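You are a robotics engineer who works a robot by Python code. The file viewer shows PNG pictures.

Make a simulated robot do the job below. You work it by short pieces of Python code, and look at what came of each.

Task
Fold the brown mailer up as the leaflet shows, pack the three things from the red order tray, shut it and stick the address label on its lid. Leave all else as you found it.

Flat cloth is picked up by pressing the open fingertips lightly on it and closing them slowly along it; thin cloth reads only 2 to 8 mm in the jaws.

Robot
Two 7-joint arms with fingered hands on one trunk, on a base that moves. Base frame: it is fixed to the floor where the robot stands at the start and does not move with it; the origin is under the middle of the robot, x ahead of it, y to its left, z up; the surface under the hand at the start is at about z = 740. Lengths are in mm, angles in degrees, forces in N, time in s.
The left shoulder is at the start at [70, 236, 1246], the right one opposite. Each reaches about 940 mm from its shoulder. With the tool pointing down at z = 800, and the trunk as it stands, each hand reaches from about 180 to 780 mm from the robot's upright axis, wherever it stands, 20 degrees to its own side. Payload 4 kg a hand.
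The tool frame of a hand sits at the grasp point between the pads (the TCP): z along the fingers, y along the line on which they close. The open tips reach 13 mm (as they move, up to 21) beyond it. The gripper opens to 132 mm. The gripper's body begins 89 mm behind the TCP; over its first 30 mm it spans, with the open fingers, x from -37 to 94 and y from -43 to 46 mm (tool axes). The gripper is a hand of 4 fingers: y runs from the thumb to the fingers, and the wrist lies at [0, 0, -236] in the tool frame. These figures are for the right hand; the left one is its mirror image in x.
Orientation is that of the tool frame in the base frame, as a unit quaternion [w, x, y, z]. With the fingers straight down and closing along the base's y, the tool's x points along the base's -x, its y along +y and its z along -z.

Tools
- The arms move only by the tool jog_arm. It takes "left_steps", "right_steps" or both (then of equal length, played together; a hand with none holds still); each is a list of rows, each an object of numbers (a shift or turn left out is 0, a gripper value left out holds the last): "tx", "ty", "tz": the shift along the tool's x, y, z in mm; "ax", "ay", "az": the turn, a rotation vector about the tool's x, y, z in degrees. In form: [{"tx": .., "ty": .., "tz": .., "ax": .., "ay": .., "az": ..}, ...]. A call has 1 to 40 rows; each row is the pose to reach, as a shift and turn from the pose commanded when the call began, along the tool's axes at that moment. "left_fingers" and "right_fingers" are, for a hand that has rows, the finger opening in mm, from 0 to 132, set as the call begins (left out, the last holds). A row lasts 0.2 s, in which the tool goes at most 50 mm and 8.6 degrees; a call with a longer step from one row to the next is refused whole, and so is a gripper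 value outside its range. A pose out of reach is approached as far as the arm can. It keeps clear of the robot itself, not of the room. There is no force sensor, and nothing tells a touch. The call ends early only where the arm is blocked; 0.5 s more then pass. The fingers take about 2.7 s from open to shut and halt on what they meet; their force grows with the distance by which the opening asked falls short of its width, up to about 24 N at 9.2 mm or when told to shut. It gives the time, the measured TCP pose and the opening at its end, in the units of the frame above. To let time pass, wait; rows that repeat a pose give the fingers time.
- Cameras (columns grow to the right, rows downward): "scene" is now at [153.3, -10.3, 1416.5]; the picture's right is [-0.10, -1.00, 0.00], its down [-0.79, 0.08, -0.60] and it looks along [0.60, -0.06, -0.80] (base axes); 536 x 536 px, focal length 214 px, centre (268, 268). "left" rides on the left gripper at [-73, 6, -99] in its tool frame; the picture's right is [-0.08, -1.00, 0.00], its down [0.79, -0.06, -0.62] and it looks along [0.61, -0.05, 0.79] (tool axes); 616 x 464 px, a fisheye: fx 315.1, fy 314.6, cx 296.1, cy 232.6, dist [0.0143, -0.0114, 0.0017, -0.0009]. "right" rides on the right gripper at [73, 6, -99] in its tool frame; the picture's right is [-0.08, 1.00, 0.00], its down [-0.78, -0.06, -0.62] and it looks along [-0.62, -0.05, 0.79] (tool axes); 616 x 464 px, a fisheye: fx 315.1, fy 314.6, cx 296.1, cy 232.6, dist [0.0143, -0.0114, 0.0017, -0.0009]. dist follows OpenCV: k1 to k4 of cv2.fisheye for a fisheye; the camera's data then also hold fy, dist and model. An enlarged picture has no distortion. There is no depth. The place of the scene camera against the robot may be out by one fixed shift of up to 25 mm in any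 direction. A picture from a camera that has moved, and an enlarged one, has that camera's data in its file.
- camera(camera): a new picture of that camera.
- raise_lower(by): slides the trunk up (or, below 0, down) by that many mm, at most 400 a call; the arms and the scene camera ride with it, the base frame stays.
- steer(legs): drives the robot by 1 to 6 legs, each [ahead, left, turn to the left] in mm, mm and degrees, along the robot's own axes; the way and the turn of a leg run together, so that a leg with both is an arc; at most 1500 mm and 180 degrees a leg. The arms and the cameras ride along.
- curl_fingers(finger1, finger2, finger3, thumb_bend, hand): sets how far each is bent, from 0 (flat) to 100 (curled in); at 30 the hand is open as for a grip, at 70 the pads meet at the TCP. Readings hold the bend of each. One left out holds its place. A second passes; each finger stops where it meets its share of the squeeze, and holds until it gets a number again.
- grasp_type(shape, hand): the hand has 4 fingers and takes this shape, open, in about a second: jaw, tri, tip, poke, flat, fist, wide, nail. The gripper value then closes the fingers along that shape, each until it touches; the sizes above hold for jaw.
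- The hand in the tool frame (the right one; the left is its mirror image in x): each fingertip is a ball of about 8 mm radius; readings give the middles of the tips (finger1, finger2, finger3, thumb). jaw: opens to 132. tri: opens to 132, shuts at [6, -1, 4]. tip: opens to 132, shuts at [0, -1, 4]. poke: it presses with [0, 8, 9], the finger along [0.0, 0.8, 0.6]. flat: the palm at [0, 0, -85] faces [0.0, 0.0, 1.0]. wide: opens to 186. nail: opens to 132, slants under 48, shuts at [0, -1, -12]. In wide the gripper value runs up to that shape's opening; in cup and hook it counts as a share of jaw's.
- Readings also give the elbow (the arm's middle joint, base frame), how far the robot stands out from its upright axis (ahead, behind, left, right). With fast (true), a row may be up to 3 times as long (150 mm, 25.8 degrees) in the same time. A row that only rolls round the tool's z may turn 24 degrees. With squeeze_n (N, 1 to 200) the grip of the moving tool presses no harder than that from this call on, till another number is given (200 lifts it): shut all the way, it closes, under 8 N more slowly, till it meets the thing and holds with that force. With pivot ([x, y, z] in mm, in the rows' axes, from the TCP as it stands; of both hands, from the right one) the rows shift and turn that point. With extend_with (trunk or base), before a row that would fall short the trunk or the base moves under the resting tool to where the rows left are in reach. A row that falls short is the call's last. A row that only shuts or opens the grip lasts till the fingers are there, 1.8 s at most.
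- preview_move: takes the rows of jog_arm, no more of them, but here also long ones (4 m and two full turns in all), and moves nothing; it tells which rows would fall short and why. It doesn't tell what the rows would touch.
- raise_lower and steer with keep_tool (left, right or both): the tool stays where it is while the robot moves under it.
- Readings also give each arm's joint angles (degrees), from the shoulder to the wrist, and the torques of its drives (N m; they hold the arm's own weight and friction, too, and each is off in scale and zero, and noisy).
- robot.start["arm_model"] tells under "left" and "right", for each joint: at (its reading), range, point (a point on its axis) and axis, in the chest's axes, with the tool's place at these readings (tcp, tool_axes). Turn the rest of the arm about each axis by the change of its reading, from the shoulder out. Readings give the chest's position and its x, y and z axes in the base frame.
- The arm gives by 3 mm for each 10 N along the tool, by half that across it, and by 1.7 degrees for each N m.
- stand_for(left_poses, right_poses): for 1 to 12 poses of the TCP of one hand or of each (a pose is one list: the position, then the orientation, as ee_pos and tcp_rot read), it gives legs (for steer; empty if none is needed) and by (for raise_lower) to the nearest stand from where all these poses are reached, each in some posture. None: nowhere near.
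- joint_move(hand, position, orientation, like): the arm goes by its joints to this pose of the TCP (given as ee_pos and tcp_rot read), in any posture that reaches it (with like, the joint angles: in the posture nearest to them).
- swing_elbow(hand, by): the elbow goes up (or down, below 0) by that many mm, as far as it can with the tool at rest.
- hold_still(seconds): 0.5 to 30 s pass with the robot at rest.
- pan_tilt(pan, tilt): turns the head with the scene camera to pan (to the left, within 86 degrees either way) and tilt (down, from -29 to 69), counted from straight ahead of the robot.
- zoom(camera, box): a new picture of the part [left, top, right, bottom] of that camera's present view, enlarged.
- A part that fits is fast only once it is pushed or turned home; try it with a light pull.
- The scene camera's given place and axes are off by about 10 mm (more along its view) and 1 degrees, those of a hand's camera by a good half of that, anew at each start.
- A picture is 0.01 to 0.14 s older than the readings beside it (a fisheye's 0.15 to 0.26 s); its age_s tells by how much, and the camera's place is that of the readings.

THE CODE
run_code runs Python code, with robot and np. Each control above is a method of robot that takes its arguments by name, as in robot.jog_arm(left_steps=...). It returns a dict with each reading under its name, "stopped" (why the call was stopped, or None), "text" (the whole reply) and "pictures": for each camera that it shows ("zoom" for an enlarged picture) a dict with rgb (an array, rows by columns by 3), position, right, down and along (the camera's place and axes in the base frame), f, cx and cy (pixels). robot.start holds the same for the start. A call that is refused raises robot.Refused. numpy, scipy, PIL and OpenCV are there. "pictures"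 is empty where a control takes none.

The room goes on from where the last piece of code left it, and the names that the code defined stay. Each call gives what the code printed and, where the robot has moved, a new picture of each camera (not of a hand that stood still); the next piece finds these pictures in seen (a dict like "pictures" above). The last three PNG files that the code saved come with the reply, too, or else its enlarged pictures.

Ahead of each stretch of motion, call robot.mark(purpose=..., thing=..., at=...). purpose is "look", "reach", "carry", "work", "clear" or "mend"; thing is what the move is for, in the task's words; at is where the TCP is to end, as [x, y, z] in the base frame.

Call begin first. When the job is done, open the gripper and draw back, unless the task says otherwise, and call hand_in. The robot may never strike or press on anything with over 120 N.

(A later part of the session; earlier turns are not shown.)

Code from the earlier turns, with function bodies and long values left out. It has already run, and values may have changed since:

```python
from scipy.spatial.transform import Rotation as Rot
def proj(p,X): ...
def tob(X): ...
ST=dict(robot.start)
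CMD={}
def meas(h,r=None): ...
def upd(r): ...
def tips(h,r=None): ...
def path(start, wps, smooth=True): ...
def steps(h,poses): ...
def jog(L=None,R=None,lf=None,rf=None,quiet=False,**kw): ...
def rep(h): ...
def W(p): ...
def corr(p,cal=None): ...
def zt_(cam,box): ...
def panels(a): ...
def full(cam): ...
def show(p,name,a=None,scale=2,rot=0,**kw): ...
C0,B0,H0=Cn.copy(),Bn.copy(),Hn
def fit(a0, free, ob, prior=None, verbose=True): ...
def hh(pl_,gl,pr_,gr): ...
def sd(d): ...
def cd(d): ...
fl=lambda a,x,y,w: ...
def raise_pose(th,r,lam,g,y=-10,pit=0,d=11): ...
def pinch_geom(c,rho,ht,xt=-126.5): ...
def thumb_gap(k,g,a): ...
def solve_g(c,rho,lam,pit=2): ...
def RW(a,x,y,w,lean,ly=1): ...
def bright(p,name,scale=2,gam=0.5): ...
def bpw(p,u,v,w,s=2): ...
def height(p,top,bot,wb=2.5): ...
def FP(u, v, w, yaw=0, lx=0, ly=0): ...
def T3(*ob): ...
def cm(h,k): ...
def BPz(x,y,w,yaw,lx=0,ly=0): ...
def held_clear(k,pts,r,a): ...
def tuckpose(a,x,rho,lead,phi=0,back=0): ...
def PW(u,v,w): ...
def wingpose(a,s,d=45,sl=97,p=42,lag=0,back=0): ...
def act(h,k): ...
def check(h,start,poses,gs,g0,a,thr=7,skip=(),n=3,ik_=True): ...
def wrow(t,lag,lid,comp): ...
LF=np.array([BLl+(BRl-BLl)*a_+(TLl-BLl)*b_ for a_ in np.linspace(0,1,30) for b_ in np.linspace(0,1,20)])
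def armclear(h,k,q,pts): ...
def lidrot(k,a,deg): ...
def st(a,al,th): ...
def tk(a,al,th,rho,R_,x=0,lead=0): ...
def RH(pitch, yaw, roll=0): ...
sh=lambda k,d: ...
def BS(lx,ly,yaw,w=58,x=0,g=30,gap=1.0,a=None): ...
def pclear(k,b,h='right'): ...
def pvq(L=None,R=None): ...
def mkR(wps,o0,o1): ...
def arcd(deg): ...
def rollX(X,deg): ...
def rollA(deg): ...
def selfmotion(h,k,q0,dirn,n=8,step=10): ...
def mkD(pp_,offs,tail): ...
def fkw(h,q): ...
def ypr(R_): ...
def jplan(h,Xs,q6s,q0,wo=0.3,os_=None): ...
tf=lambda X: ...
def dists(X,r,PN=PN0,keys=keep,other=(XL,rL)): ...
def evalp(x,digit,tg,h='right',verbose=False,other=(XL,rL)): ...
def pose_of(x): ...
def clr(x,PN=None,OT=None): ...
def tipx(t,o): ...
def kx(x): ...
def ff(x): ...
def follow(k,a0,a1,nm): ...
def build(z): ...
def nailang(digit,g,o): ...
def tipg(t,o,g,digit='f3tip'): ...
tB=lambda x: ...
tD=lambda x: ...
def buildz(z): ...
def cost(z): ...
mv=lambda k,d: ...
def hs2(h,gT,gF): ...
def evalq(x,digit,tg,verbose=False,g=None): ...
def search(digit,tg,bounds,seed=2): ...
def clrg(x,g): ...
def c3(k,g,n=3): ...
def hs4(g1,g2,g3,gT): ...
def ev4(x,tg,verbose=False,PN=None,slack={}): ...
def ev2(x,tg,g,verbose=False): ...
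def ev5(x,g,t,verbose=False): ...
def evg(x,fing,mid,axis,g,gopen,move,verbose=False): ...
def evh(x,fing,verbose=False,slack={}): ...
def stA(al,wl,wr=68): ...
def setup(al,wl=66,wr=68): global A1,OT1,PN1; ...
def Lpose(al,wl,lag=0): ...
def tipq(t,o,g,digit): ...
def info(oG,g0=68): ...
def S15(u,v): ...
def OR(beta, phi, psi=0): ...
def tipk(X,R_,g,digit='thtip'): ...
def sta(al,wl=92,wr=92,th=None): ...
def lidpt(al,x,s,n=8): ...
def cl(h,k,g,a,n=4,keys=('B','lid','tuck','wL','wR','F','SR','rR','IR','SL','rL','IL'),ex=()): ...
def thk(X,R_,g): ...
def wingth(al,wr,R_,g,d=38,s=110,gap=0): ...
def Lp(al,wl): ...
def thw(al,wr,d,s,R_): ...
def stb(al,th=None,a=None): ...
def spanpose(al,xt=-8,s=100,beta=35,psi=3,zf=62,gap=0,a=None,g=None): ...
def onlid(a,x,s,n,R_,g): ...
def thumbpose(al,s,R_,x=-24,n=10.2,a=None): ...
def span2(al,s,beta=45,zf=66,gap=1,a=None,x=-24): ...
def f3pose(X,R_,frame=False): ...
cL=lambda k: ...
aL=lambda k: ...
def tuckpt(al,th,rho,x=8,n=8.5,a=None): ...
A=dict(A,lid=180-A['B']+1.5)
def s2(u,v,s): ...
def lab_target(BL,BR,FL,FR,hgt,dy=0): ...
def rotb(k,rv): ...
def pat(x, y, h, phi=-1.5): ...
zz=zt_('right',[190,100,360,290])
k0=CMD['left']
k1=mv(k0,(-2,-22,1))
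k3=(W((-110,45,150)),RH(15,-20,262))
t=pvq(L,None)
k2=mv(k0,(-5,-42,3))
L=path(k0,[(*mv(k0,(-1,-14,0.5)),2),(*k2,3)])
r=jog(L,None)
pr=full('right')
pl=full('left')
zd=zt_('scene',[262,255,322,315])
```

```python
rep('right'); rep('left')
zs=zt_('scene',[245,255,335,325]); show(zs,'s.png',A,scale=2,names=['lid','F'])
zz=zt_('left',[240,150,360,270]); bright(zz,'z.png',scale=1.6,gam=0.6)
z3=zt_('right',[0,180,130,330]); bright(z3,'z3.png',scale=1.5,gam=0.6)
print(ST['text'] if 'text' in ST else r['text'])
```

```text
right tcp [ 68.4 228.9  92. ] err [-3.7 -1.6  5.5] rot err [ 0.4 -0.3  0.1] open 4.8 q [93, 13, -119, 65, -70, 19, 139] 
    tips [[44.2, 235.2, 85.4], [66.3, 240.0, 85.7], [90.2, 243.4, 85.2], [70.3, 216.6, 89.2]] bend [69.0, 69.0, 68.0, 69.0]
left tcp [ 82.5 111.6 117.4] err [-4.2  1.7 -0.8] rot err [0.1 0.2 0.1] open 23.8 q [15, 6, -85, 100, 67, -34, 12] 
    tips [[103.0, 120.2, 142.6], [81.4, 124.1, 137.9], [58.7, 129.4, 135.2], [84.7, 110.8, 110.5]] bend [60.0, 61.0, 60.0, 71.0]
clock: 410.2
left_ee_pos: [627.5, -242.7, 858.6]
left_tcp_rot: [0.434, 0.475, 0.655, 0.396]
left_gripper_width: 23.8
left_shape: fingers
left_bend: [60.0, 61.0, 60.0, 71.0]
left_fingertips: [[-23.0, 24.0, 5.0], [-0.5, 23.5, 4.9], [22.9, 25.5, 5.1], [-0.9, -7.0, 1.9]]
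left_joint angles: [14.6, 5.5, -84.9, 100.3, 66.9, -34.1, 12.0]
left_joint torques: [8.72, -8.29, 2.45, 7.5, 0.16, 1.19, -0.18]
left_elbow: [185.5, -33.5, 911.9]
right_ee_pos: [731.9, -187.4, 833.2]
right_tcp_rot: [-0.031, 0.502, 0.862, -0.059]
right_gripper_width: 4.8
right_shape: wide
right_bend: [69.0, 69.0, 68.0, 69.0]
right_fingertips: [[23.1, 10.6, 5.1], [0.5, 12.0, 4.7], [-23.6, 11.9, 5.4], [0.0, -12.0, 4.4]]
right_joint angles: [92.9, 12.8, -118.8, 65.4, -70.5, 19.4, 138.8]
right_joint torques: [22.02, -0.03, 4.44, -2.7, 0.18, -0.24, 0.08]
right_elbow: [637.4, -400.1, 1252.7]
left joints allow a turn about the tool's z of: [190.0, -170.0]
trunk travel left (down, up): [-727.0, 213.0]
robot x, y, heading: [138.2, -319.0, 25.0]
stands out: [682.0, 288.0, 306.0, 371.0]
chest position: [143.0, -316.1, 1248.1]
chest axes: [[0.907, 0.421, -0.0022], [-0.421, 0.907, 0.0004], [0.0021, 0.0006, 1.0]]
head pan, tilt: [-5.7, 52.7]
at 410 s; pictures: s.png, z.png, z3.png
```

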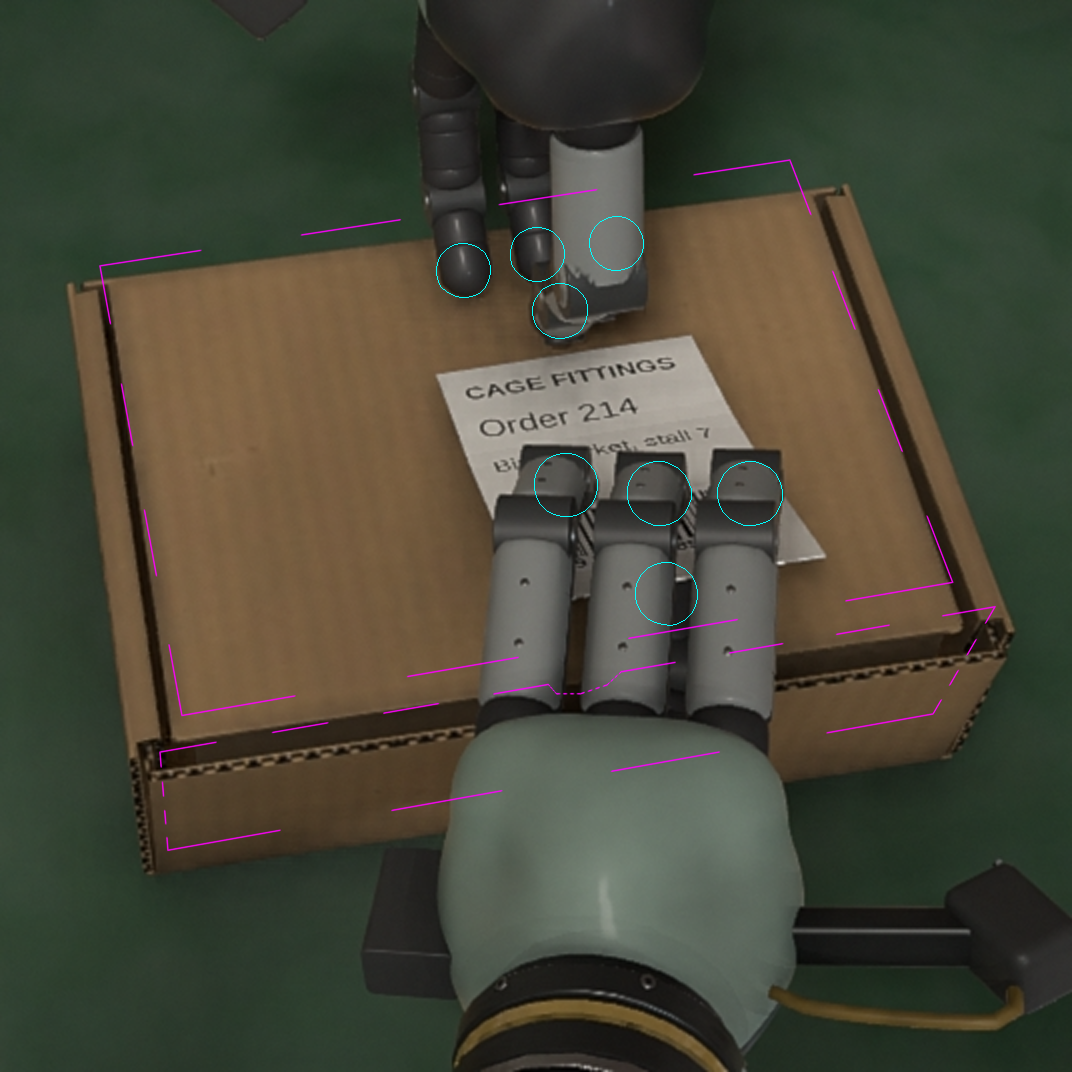

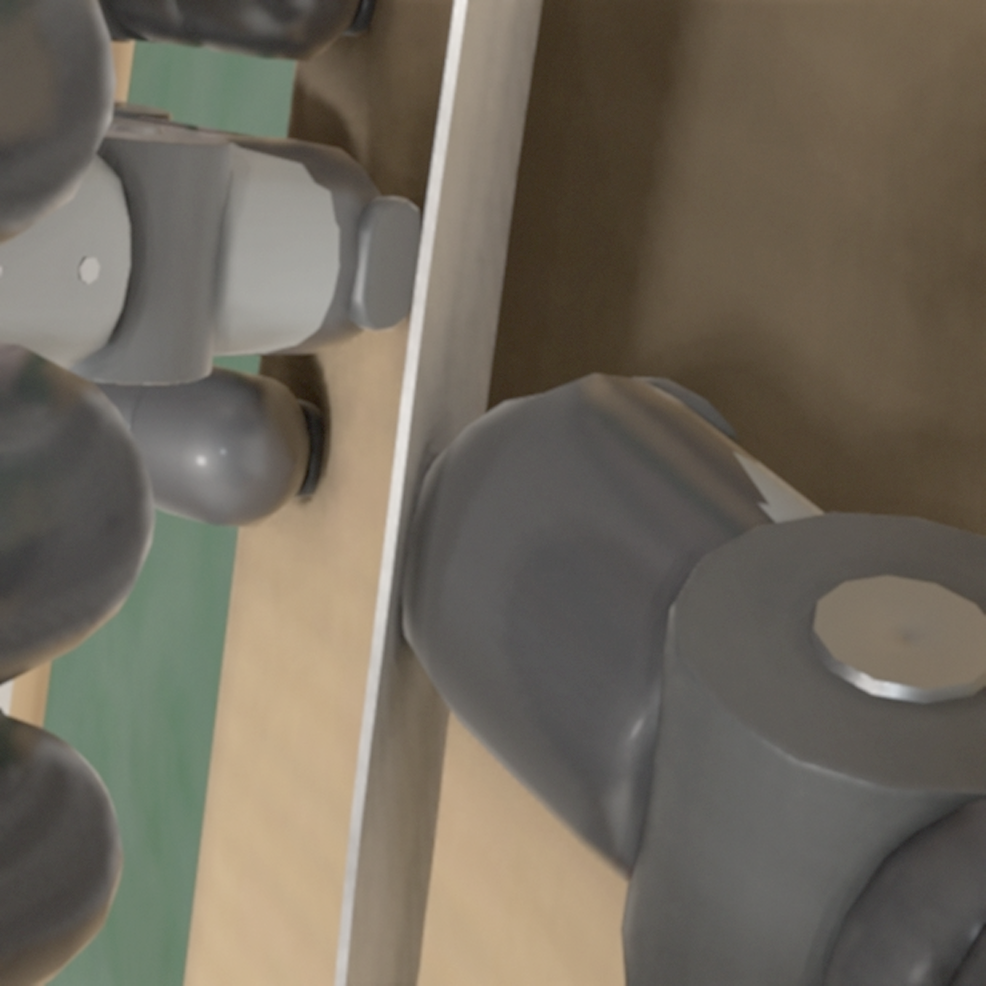

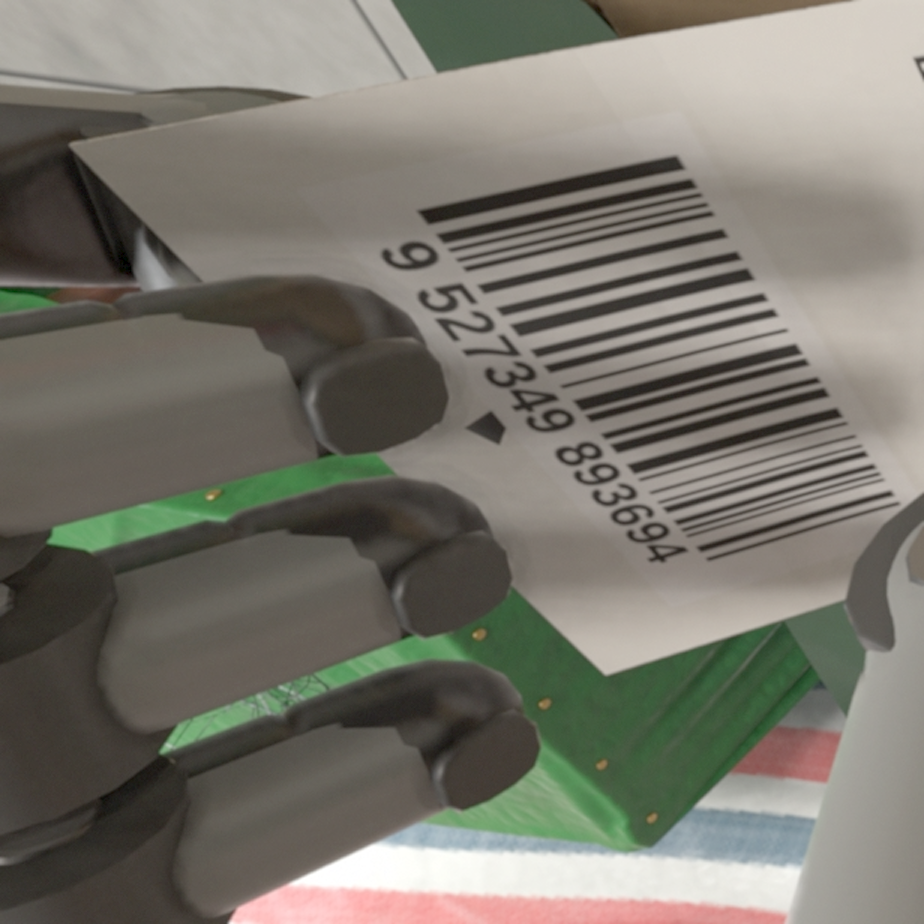

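```python
ob=[(zs,2,'F',-114.5,-150.5,152,776),(zs,2,'floor',-114.5,-76,155,872),(zs,2,'F',114.5,-150.5,1003,655),(zs,2,'floor',114.5,-76,945,757),(zs,2,'lid',-107,300,174,739),(zs,2,'lid',107,300,960,629),(zs,2,'B',-114.5,151,84,286),(zs,2,'B',114.5,151,840,188)]
A=fit(A,['u','v','yaw'],ob); AF=dict(A); Tb=panels(A)['floor'][0][:3,:3]
print('label rear',tf(bpw(zs,436,375,79)),tf(bpw(zs,692,336,79)),'left tips',tf(tob(tips('left'))).tolist())
def ORp(t,psi=0):
    z=np.array([-sd(t),0,-cd(t)]); y=np.array([-cd(t),0,sd(t)]); M=Rot.from_euler('x',1.5,degrees=True).as_matrix()@Rot.from_euler('z',psi,degrees=True).as_matrix()@np.c_[np.cross(y,z),y,z]
    return B0@Tb@M
lidz=lambda y:77.8-(57.7-y)*0.0265
for t_,g in ((22,140),(25,140),(22,155)):
    S,nm=hs2('right',g,g); qr=ST['right_joint angles']
    for X in [(40,55,125),(21,50,86),(-10,25,85),(52,-32,84),(-10,-32,84)]:
        R_=ORp(t_); k=(W(fl(A,*X))-R_@S[nm.index('f2tip'),:3],R_); qr,c1,c2,el,wr=armclear('right',k,qr,LF)
        print(t_,g,X,np.round(qr).astype(int).tolist(),c1,c2,cl('right',k,g,A,2,ex=[n for n in nm if n[0]=='f' and n[-1] in 'p0']),tf(tob(k[0]+R_@S[nm.index('thtip'),:3])))
```

```text
{'u': 55.6, 'v': 176.4, 'yaw': 6.4} res [0.4, 1.9, 0.3, 1.7, 0.5, 0.1, 0.8, 1.8]
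label rear [-18.6  28.5  78.7] [57.5 30.5 78.7] left tips [[40.9, -61.1, 142.3], [19.8, -54.8, 137.6], [-2.2, -47.1, 134.9], [21.6, -68.4, 110.2]]
22 140 (40, 55, 125) [86, 42, -105, 76, -59, 19, 34] 61 77 [(57, 'SR', 'thtip'), (57, 'lid', 'f11')] [187.3  56.5  67.6]
22 140 (21, 50, 86) [80, 40, -102, 75, -57, 15, 33] 50 77 [(18, 'lid', 'f11'), (20, 'B', 'f31')] [168.3  51.5  28.6]
22 140 (-10, 25, 85) [78, 42, -100, 83, -56, 10, 39] 69 95 [(6, 'SR', 'th2'), (7, 'rR', 'th2')] [137.3  26.5  27.6]
22 140 (52, -32, 84) [75, 55, -98, 94, -57, 8, 35] 35 39 [(18, 'lid', 'f11'), (18, 'table', 'thtip')] [199.3 -30.5  26.6]
22 140 (-10, -32, 84) [75, 49, -98, 96, -56, 4, 42] 81 94 [(6, 'SR', 'th2'), (7, 'rR', 'th2')] [137.3 -30.5  26.6]
25 140 (40, 55, 125) [84, 43, -103, 75, -58, 21, 32] 48 66 [(51, 'table', 'thtip'), (54, 'SR', 'thtip')] [184.1  56.7  60. ]
25 140 (21, 50, 86) [78, 41, -100, 73, -56, 17, 31] 38 64 [(12, 'table', 'thtip'), (17, 'lid', 'f21')] [165.1  51.7  21. ]
25 140 (-10, 25, 85) [76, 43, -98, 82, -55, 12, 36] 59 81 [(5, 'SR', 'th2'), (6, 'rR', 'th2')] [134.1  26.7  20. ]
25 140 (52, -32, 84) [73, 56, -96, 92, -56, 10, 32] 25 26 [(10, 'table', 'thtip'), (17, 'lid', 'f21')] [196.1 -30.3  19. ]
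25 140 (-10, -32, 84) [72, 50, -95, 95, -55, 6, 40] 72 79 [(4, 'SR', 'th2'), (5, 'rR', 'th2')] [134.1 -30.3  19. ]
22 155 (40, 55, 125) [85, 43, -105, 75, -59, 19, 33] 53 71 [(54, 'table', 'thtip'), (56, 'lid', 'f21')] [201.7  56.6  62.8]
22 155 (21, 50, 86) [79, 40, -102, 74, -57, 15, 32] 43 70 [(15, 'table', 'thtip'), (17, 'lid', 'f21')] [182.7  51.6  23.8]
22 155 (-10, 25, 85) [77, 42, -100, 82, -56, 10, 37] 63 88 [(13, 'SR', 'th2'), (14, 'rR', 'th2')] [151.7  26.6  22.8]
22 155 (52, -32, 84) [74, 55, -97, 93, -57, 8, 33] 29 33 [(13, 'table', 'thtip'), (17, 'lid', 'f21')] [213.7 -30.4  21.8]
22 155 (-10, -32, 84) [74, 50, -97, 96, -56, 4, 41] 76 86 [(12, 'SR', 'th2'), (13, 'rR', 'th2')] [151.7 -30.4  21.8]
at 410 s; pictures: none, as the robot has not moved
```

```python
robot.mark(purpose='mend',thing='address label: pinch it again',at=CMD['left'][0].tolist())
r=upd(robot.curl_fingers(finger1=70,finger2=72,finger3=70,hand='left')); rep('left')
GP=140; S140,nm140=hs2('right',GP,GP); offR=B0@np.array([-2.5,0,2.3])
RP=ORp(15)
def padk(x,y,h,tip=None):
    tip=S140[nm140.index('f2tip'),:3] if tip is None else tip
    return W(fl(A,x,y,lidz(y)+8+h))-RP@tip-offR,RP
k0=CMD['right']; r1=mv(k0,(3,8,22)); r2=padk(30,68,48)
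R=[mv(k0,(0,1,6))]+path(mv(k0,(0,1,6)),[(*r1,1),(*r2,12)])
kl=CMD['left']; Rh=B0@Tb@Rot.from_rotvec([15,0,-1.5],degrees=True).as_matrix()@Tb.T@B0.T@kl[1]
l1=(mv(kl,(0,-2,22))[0],Rh); l2=(mv(kl,(1,36,22))[0],Rh)
L=[kl]*2+path(kl,[(*l1,5),(*l2,7)])
gs=np.minimum(GP,5+10*np.arange(1,15))
print(steps('left',L),steps('right',R),[hh(aL(l_),10,(r_[0]+offR,r_[1]),int(g))[2] for l_,r_,g in zip(L,R,gs)],[cl('right',(r_[0]+offR,r_[1]),int(g),A,1)[0][0] for r_,g in zip(R,gs)])
print(pvq(L,R),tf(tob(aL(l2)[0])),ypr(Rh))
pl=full('left'); show(pl,'l.png',scale=1.5)
```

```text
left tcp [ 82.8 111.7 117.4] err [-3.9  1.8 -0.8] rot err [0.1 0.1 0.1] open 16.1 q [15, 5, -85, 100, 67, -34, 12] 
    tips [[104.8, 117.7, 133.2], [81.8, 118.0, 124.7], [60.9, 126.1, 124.3], [85.0, 110.9, 110.5]] bend [66.0, 70.0, 66.0, 71.0]
(np.float64(8.6), np.float64(3.0)) (np.float64(17.7), np.float64(7.6)) [56, 66, 70, 74, 81, 89, 94, 87, 81, 76, 70, 67, 71, 55] [2, 17, 20, 23, 25, 25, 23, 22, 19, 15, 19, 29, 44, 48]
every row is in reach [ 20.  -31.7 137.8] (4, -15, -96)
at 412 s; pictures: scene, left, l.png
```

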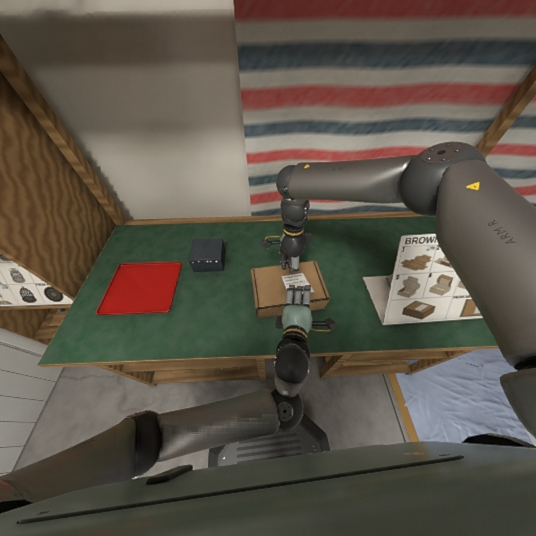

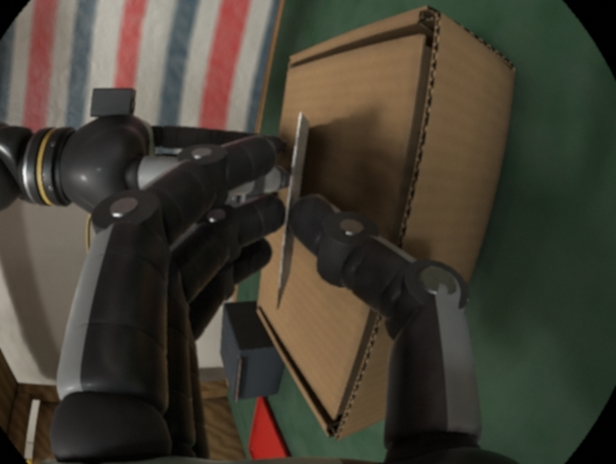

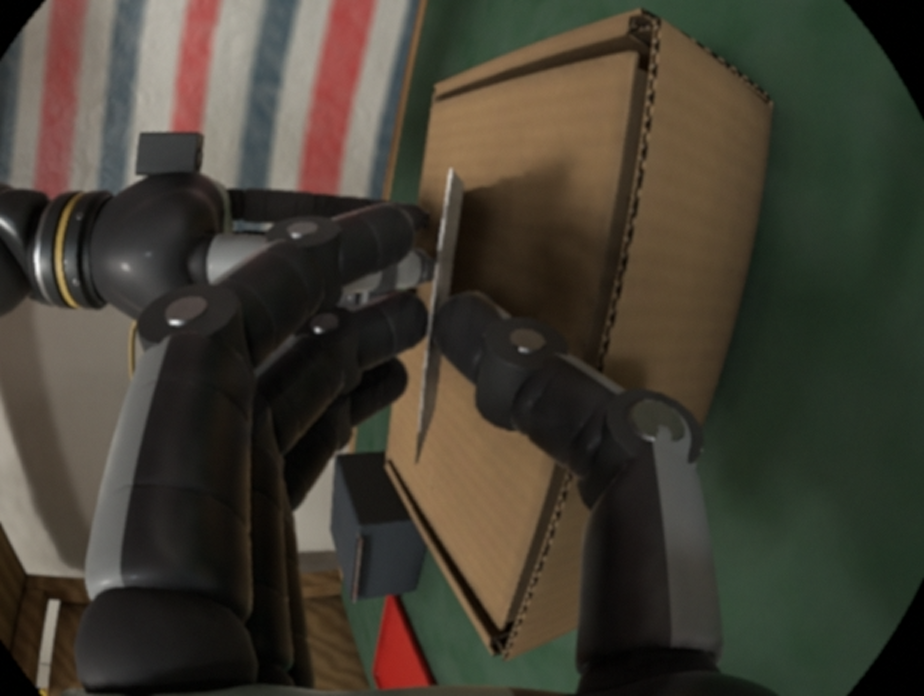

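```python
k0=CMD['right']; r0=mv(k0,(0,3,13)); r1=mv(k0,(4,10,27))
R=[r0]+path(r0,[(*r1,1),(*r2,12)])
L=[kl]*3+path(kl,[(*l1,5),(*l2,6)])
t=pvq(L,R); print(t,steps('left',L),steps('right',R)); assert 'every row' in t
robot.mark(purpose='mend',thing='address label: lift it back over its place',at=L[-1][0].tolist())
r=jog(L,R,rf=GP)
pl=full('left'); show(pl,'l.png',scale=2)
zd=zt_('scene',[255,250,325,320]); show(zd,'disp.png',scale=2)
pr=full('right'); show(pr,'r.png',scale=2)
```

```text
every row is in reach (np.float64(9.8), np.float64(3.0)) (np.float64(16.2), np.float64(7.6))
left tcp [ 79.2 147.  139.2] err [-4.5  1.1 -1. ] rot err [ 0.   0.  -0.1] open 13.6 q [19, 7, -87, 93, 65, -20, 17] 
    tips [[102.0, 146.9, 149.7], [79.1, 149.7, 145.1], [57.7, 159.1, 145.2], [80.9, 149.7, 131.6]] bend [70.0, 71.0, 70.0, 71.0]
right tcp [153.8 255.4 117.8] err [-1.9 -0.8  3.8] rot err [ 0.5 -0.   0.2] open 138.1 q [100, 36, -124, 81, -50, 21, 46] 
    tips [[80.8, 223.4, 134.1], [79.4, 245.7, 135.1], [76.0, 268.6, 135.5], [230.0, 265.3, 96.9]] bend [27.0, 27.0, 27.0, 26.0]
at 415 s; pictures: scene, right, left, l.png, disp.png, r.png
```

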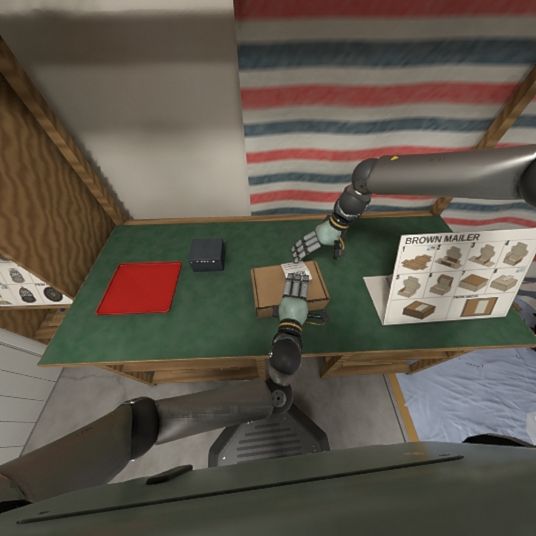

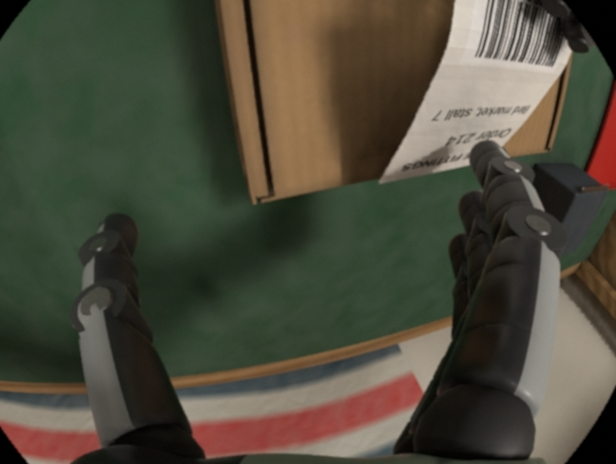

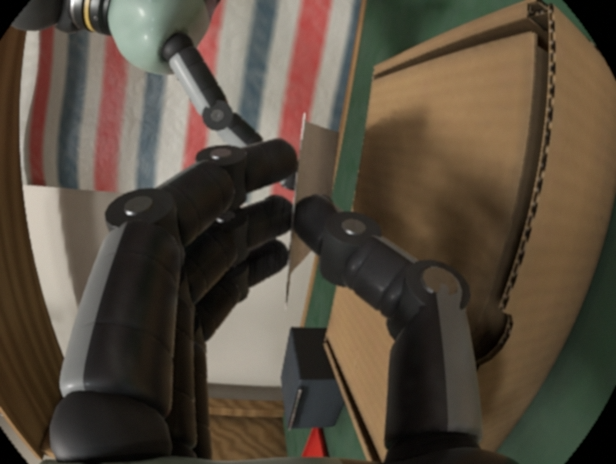

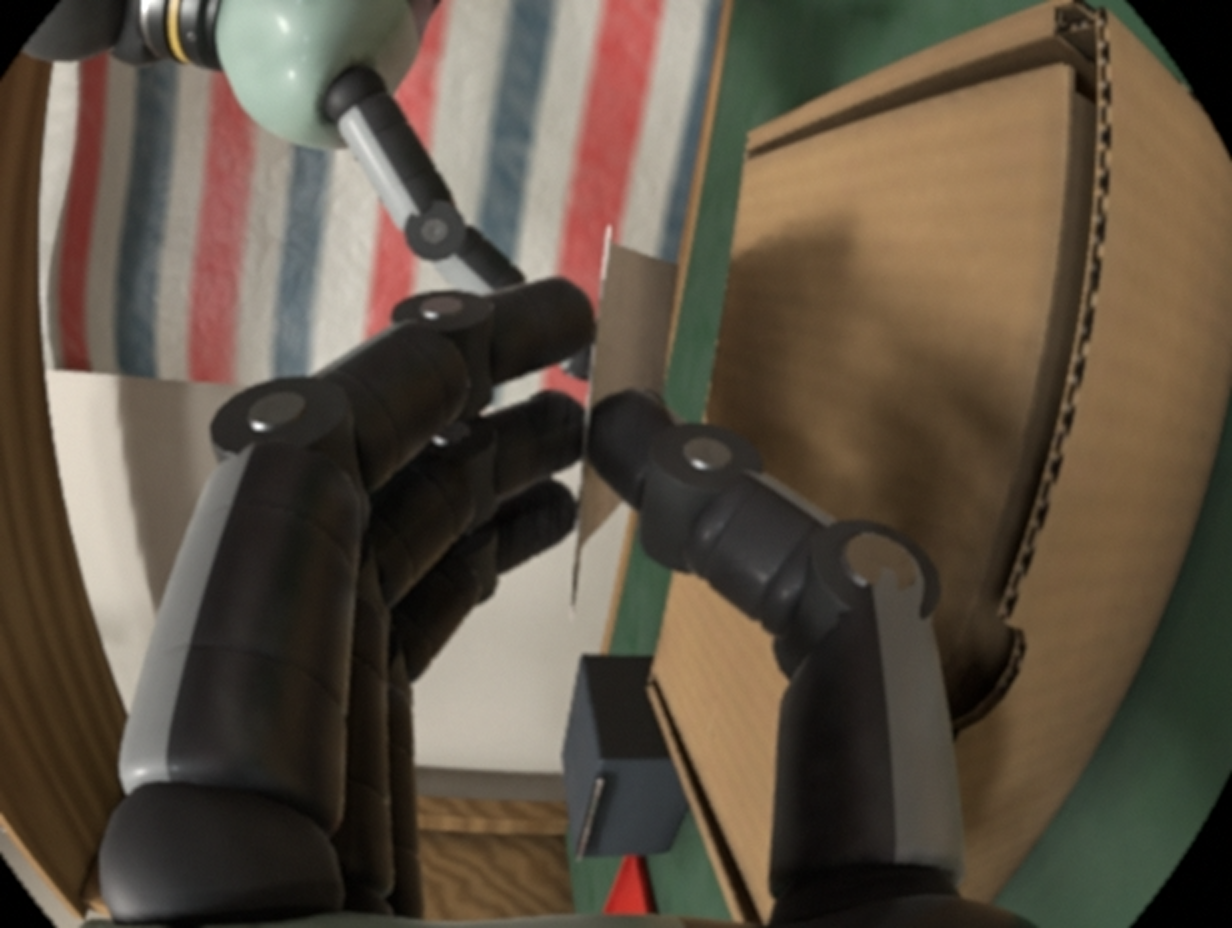

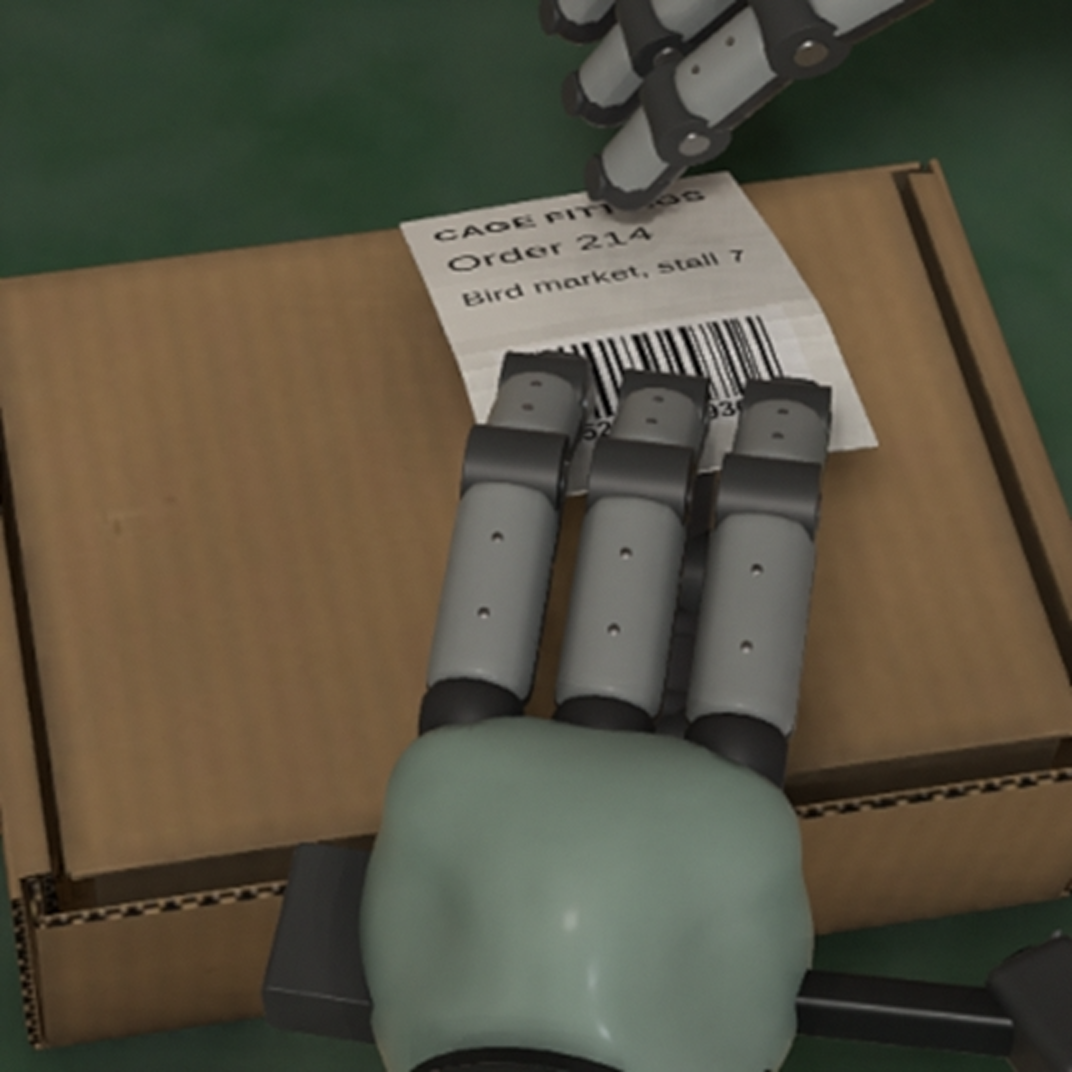

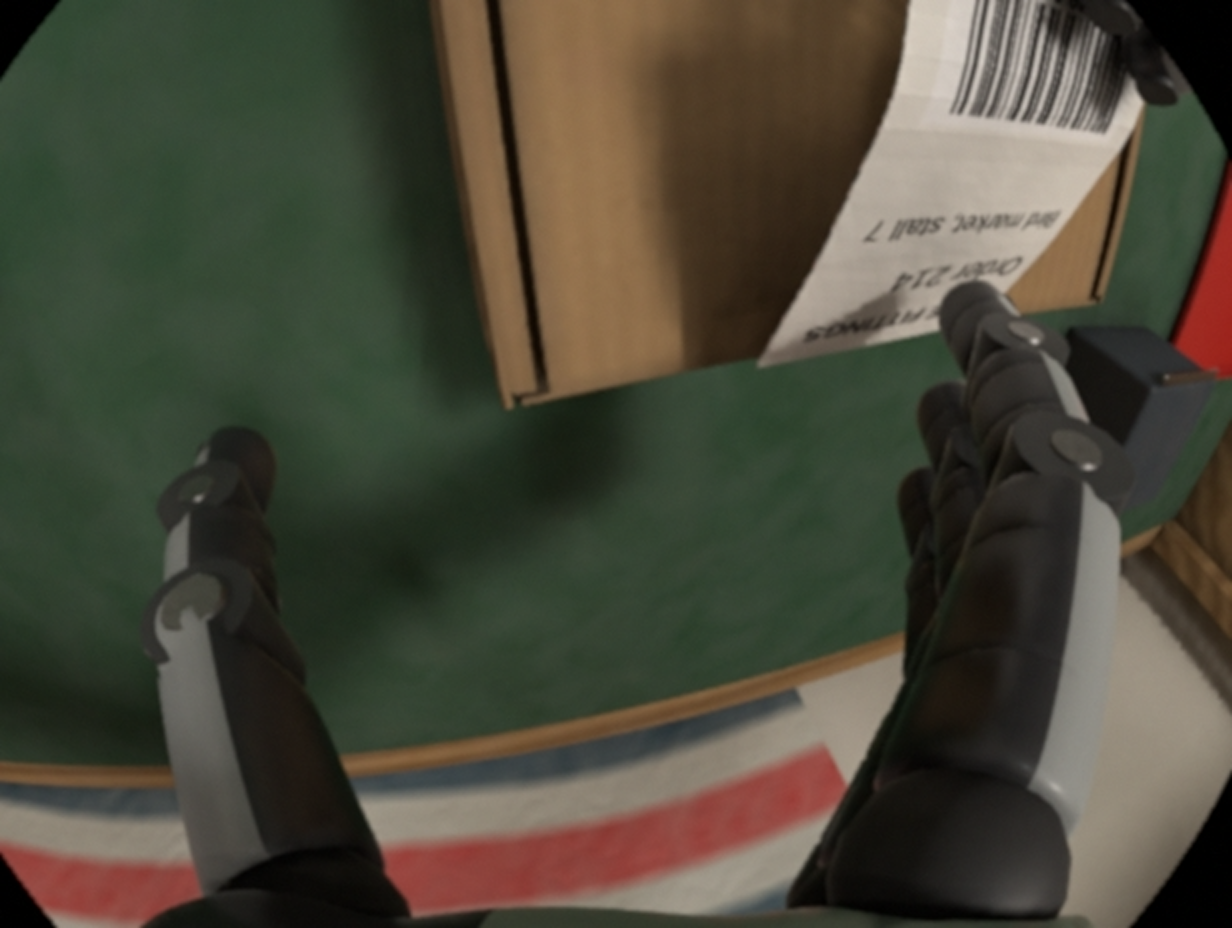

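```python
BR,e1=T3((zd,727,173),(pl,676,265),(pr,759,365)); FR,e2=T3((zd,877,445),(pl,609,227))
print('BR',tf(np.array(BR)),e1,'FR',tf(np.array(FR)),e2)
for w in range(94,116,4):
    X=bpw(zd,400,224,w); print(w,tf(X),round(np.linalg.norm(X-BR),1),((proj(corr(pr),W(X))[0]+.5)*2-.5).round())
# height of the rear edge further left, from its line in the right camera
q=corr(pr); o=tob(q['position']); d1=bpw(pr,759,365,90)-o; d2=bpw(pr,935,335,90)-o; n_=np.cross(d1,d2); a=bpw(zd,400,224,90); b_=bpw(zd,400,224,110); s_=-(a-o)@n_/((b_-a)@n_); BL=a+s_*(b_-a); print('BL',tf(BL),np.linalg.norm(BL-BR).round(1))
q=corr(pl); o=tob(q['position']); d=bpw(pl,572,616,136)-o; d/=np.linalg.norm(d)
for t in (124,128,132,136): X=o+d*t; print(t,tf(X),round(np.linalg.norm(X-FR),1))
print(tf(tob(tips('left'))).tolist(),tf(tob(tips('right'))).tolist())
```

```text
BR [ 61.3  65.  102.4] [1.0, 0.3, 0.9] FR [ 60.5 -38.2 142.6] [0.1, 0.1]
94 [-13.1  67.5  93.7] 75.0 [962. 317.]
98 [-13.8  64.5  97.7] 75.3 [975. 314.]
102 [-14.6  61.5 101.7] 76.0 [988. 311.]
106 [-15.3  58.5 105.7] 77.0 [1002.  307.]
110 [-16.1  55.5 109.7] 78.3 [1016.  304.]
114 [-16.8  52.5 113.7] 79.9 [1030.  300.]
BL [ -1.6 114.2  31.5] 106.8
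124 [-12.1 -40.4 139.5] 72.7
128 [-14.1 -37.  138.9] 74.7
132 [-16.1 -33.5 138.3] 76.9
136 [-18.1 -30.1 137.7] 79.2
[[42.9, -34.5, 149.4], [20.3, -29.1, 144.8], [0.2, -17.4, 144.9], [22.2, -29.3, 131.3]] [[30.2, 43.9, 133.8], [31.4, 66.2, 134.8], [30.6, 89.3, 135.2], [183.2, 68.9, 96.6]]
at 415 s; pictures: none, as the robot has not moved
```

```python
TRp=np.array(ST['right_fingertips'],float); offR=(meas('right')[0]-CMD['right'][0])-B0@np.array([0,0,1.3]); print(TRp)
k0=CMD['left']; k2=rotb(mv(k0,(-2.3,-3.5,-17)),[-3,0,0.3]); k3=rotb(mv(k0,(-2.3,-4.5,-24.5)),[-15,0,0.4])
offL=(meas('left')[0]-CMD['left'][0]); print(cl('left',aL(k3),0,A,3))
L=path(k0,[(*k2,4),(*k3,4)])
tipm=TRp[:3].mean(0); kA=padk(21,47,20,tipm)
R=[CMD['right']]*2+path(CMD['right'],[(*kA,6)])
print(hh(aL(k3),10,(kA[0]+offR,kA[1]),GP),pvq(L,R))
robot.mark(purpose='mend',thing='address label: lay it on the lid again',at=L[-1][0].tolist())
r=jog(L,R)
pl=full('left'); show(pl,'l.png',scale=2)
zd=zt_('scene',[255,250,325,320]); show(zd,'disp.png',scale=2)
pr=full('right'); show(pr,'r.png',scale=2)
```

```text
[[ 22.8  78.1   3.1]
 [  0.5  77.    2.5]
 [-22.6  77.6   3.1]
 [ -0.3 -79.6   0.5]]
[(3, 'F', 'th1'), (7, 'lid', 'th1'), (9, 'tuck', 'th1')]
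('f2tip', 'f10', 36) every row is in reach
left tcp [ 78.2 144.  114.3] err [-3.8  2.8 -1.4] rot err [-0.1  0.2 -0.1] open 13.6 q [18, 7, -82, 99, 60, -36, 18] 
    tips [[100.7, 146.9, 125.0], [77.8, 148.1, 119.2], [56.4, 157.0, 116.4], [80.0, 144.6, 106.3]] bend [70.0, 71.0, 70.0, 71.0]
right tcp [144.3 234.9  87.8] err [-3.9 -0.5  1.8] rot err [ 0.5 -0.1  0. ] open 138.1 q [97, 37, -124, 85, -48, 17, 48] 
    tips [[71.2, 203.1, 104.1], [69.9, 225.3, 105.1], [66.5, 248.2, 105.5], [220.5, 244.5, 66.9]] bend [27.0, 27.0, 27.0, 26.0]
at 418 s; pictures: scene, right, left, l.png, disp.png, r.png
```

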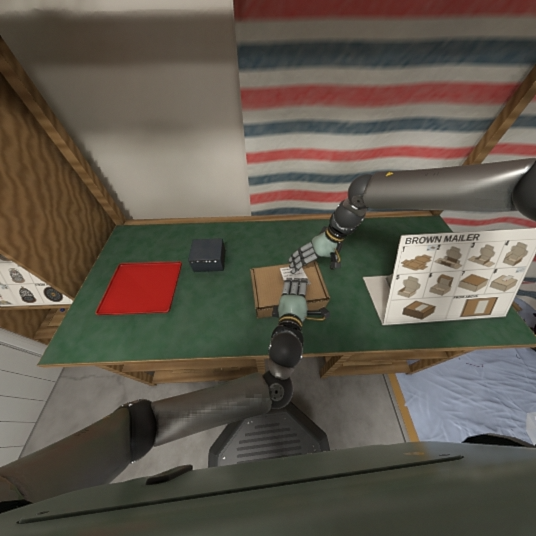

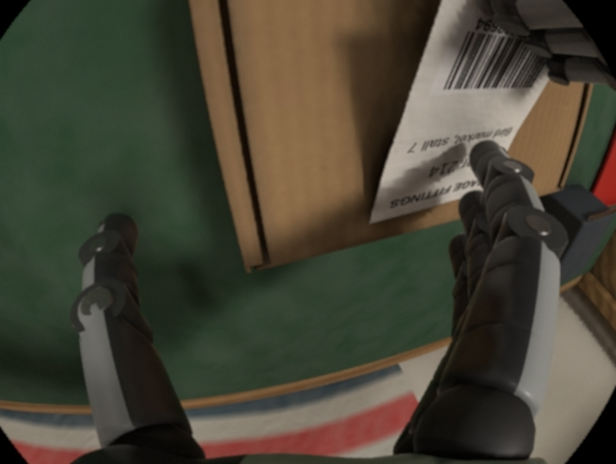

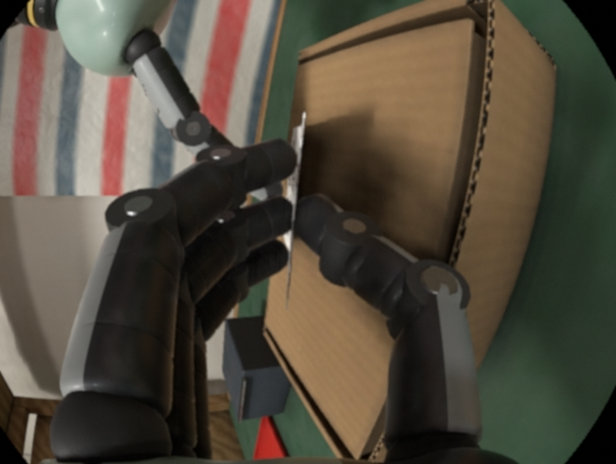

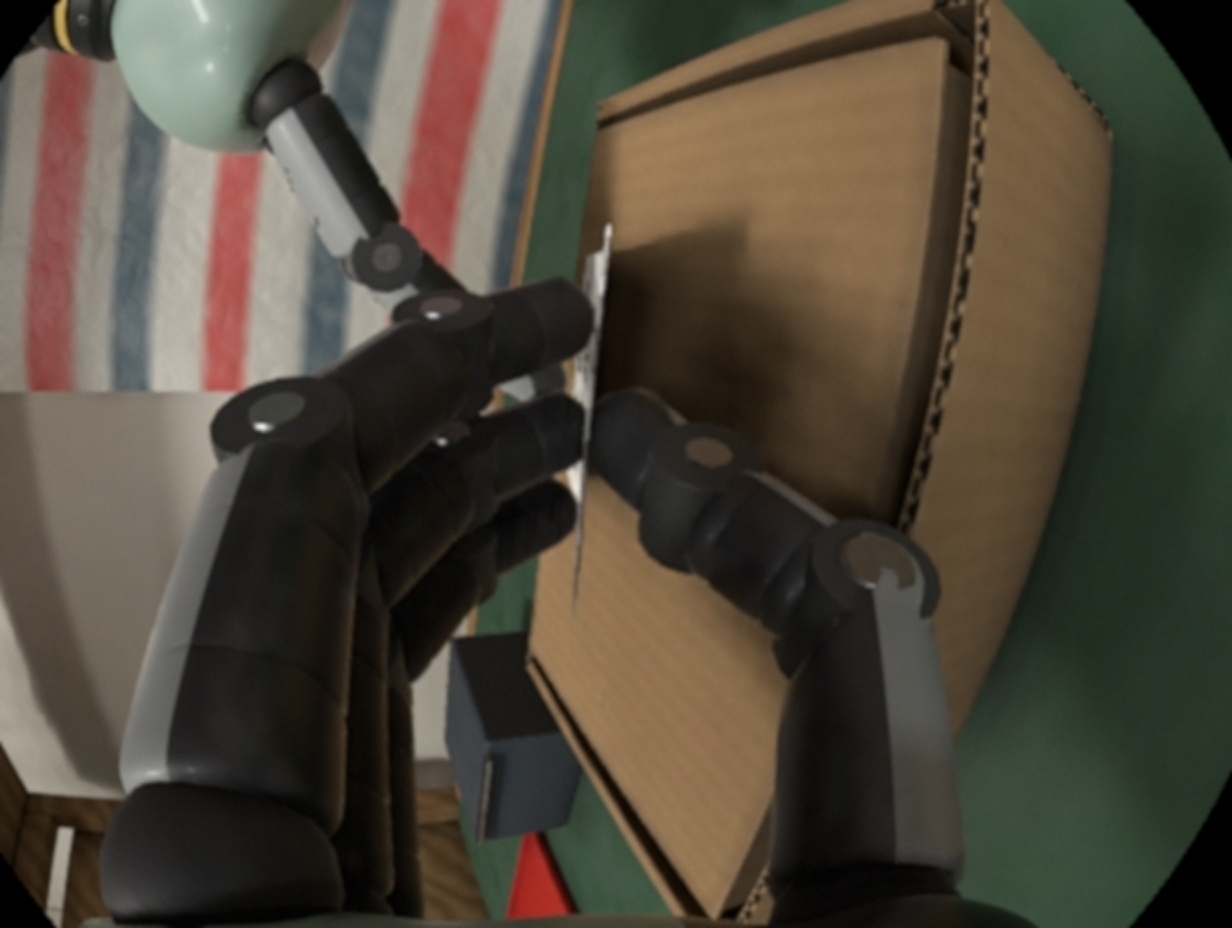

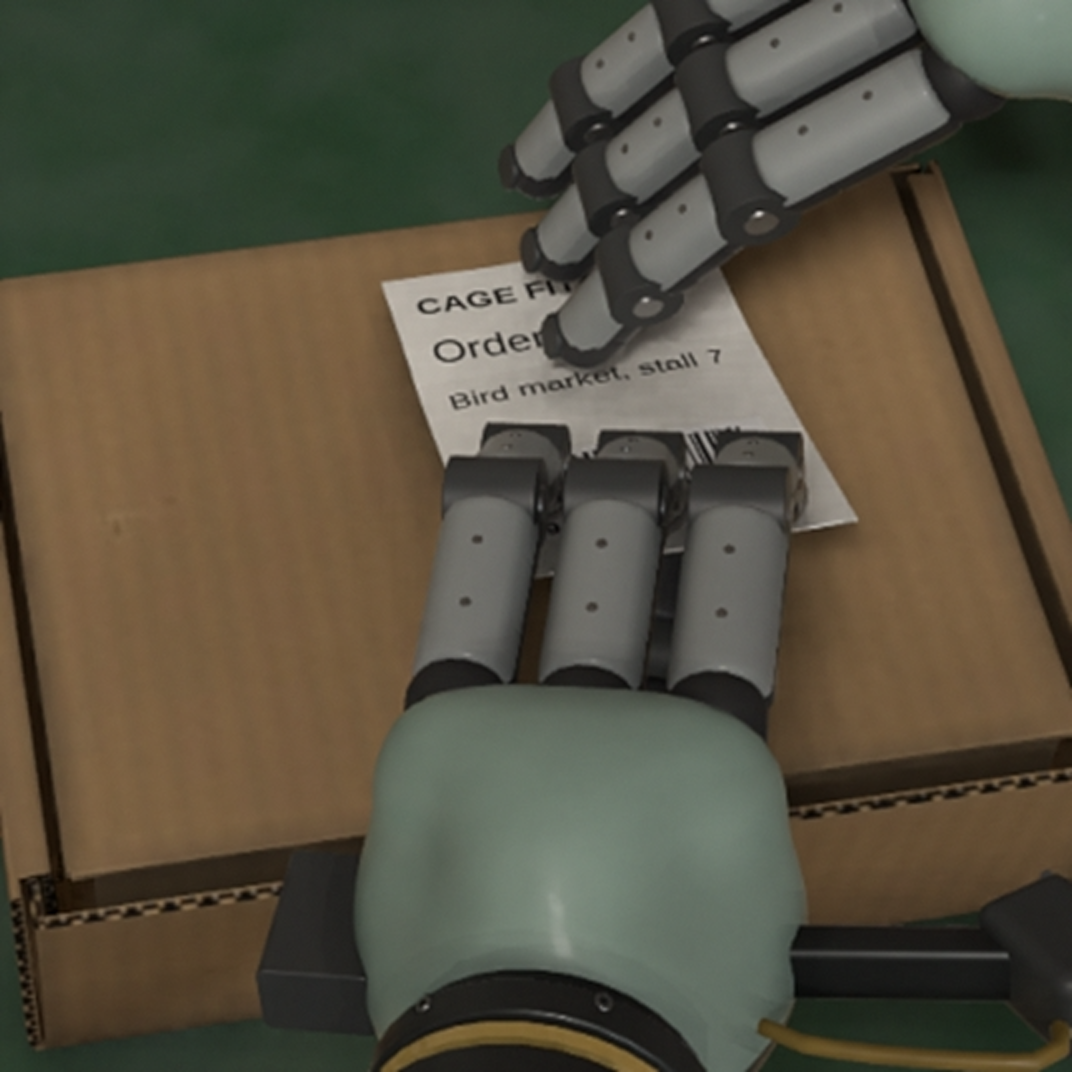

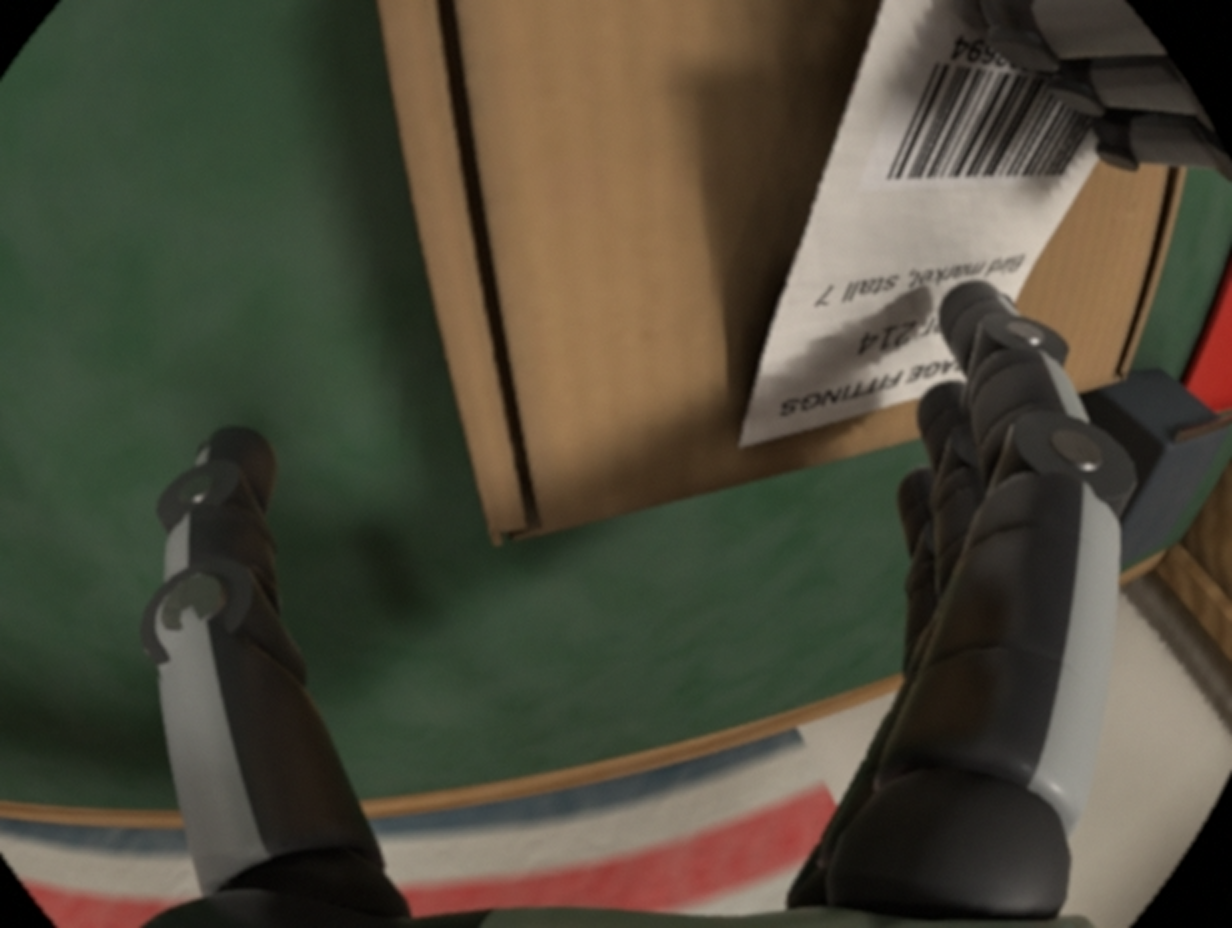

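```python
print('BL',tf(bpw(zd,382,283,78.8)),'BR',tf(bpw(pr,740,445,78.8)),tf(np.array(T3((pr,740,445),(pl,590,253))[0])),'rear mid',tf(bpw(zd,520,264,78.8)),tf(bpw(pr,915,400,78.8)))
print('FR',tf(np.array(T3((zd,858,519),(pl,609,226))[0])))
print('box corner check',tf(bpw(pr,500,545,77)),tf(bpw(zd,935,161,77)))
print(tf(tob(tips('right'))).tolist())
```

```text
BL [-17.4  62.9  78.5] BR [56.8 64.  78.5] [59.3 60.5 81.7] rear mid [15.  63.3 78.5] [ 3.5 62.5 78.5]
FR [ 60.  -40.5 119.5]
box corner check [116.5  79.7  76.7] [118.5  79.1  76.7]
[[18.4, 24.8, 103.8], [19.6, 47.0, 104.8], [18.9, 70.1, 105.2], [171.5, 49.3, 66.6]]
at 418 s; pictures: none, as the robot has not moved
```

```python
kB=mv(CMD['right'],(1.5,0,-26.5))
robot.mark(purpose='work',thing='address label: press its far half on',at=kB[0].tolist())
r=jog(None,path(CMD['right'],[(*mv(CMD['right'],(1.5,0,-14)),2),(*kB,4)])); print(tf(tob(tips('right'))).tolist())
offL=(meas('left')[0]-CMD['left'][0]); RLc=CMD['left'][1]; th0=np.array(ST['left_fingertips'][3],float); print(th0,tf(tob(tips('left')))[3])
def thL(g): S,nm=hs2('left',g,g); return S[nm.index('thtip'),:3]
def kth(X,tip): return W(fl(A,*X))-RLc@tip-offL,RLc
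L=[]; gs=[]
for i in range(1,13):
    g=110*i/12; tip=thL(g)+(th0-thL(0))*max(0,1-i/1.5); L.append(kth((20.7,-34.3-1.5*i/12,106-8*i/12),tip)); gs.append(g)
L+=[kth((20.7,-38,95),thL(110)),kth((20.7,-42,92),thL(110)),kth((20.7,-45,90.5),thL(110))]; gs+=[110]*3
print(steps('left',L),pvq(L,None)); print([hh(aL(k),round(g),meas('right'),GP)[2] for k,g in zip(L,gs)]); print([cl('left',aL(k),round(g),A,1)[0][:2] for k,g in zip(L,gs)])
pr=full('right'); show(pr,'r.png',scale=2)
```

```text
right tcp [146.9 236.2  64.6] err [-2.8  0.7  5.1] rot err [0.5 0.5 0.1] open 138.7 q [94, 36, -124, 82, -46, 17, 46] 
    tips [[73.1, 204.6, 82.0], [70.8, 227.6, 82.9], [69.3, 249.5, 83.1], [222.9, 245.9, 42.9]] bend [25.0, 26.0, 26.0, 26.0]
[[20.6, 26.1, 81.7], [20.8, 49.1, 82.6], [21.7, 71.2, 82.8], [174.0, 50.4, 42.6]]
[-0.1 -7.4  3.6] [ 20.7 -34.5 105.9]
(np.float64(5.1), 0) every row is in reach
[40, 38, 38, 38, 40, 42, 43, 43, 44, 44, 44, 44, 46, 50, 53]
[(5, 'F'), (8, 'F'), (10, 'F'), (13, 'F'), (14, 'lid'), (15, 'lid'), (15, 'lid'), (16, 'lid'), (16, 'lid'), (15, 'lid'), (15, 'lid'), (14, 'lid'), (11, 'lid'), (8, 'lid'), (7, 'lid')]
at 419 s; pictures: scene, right, r.png
```

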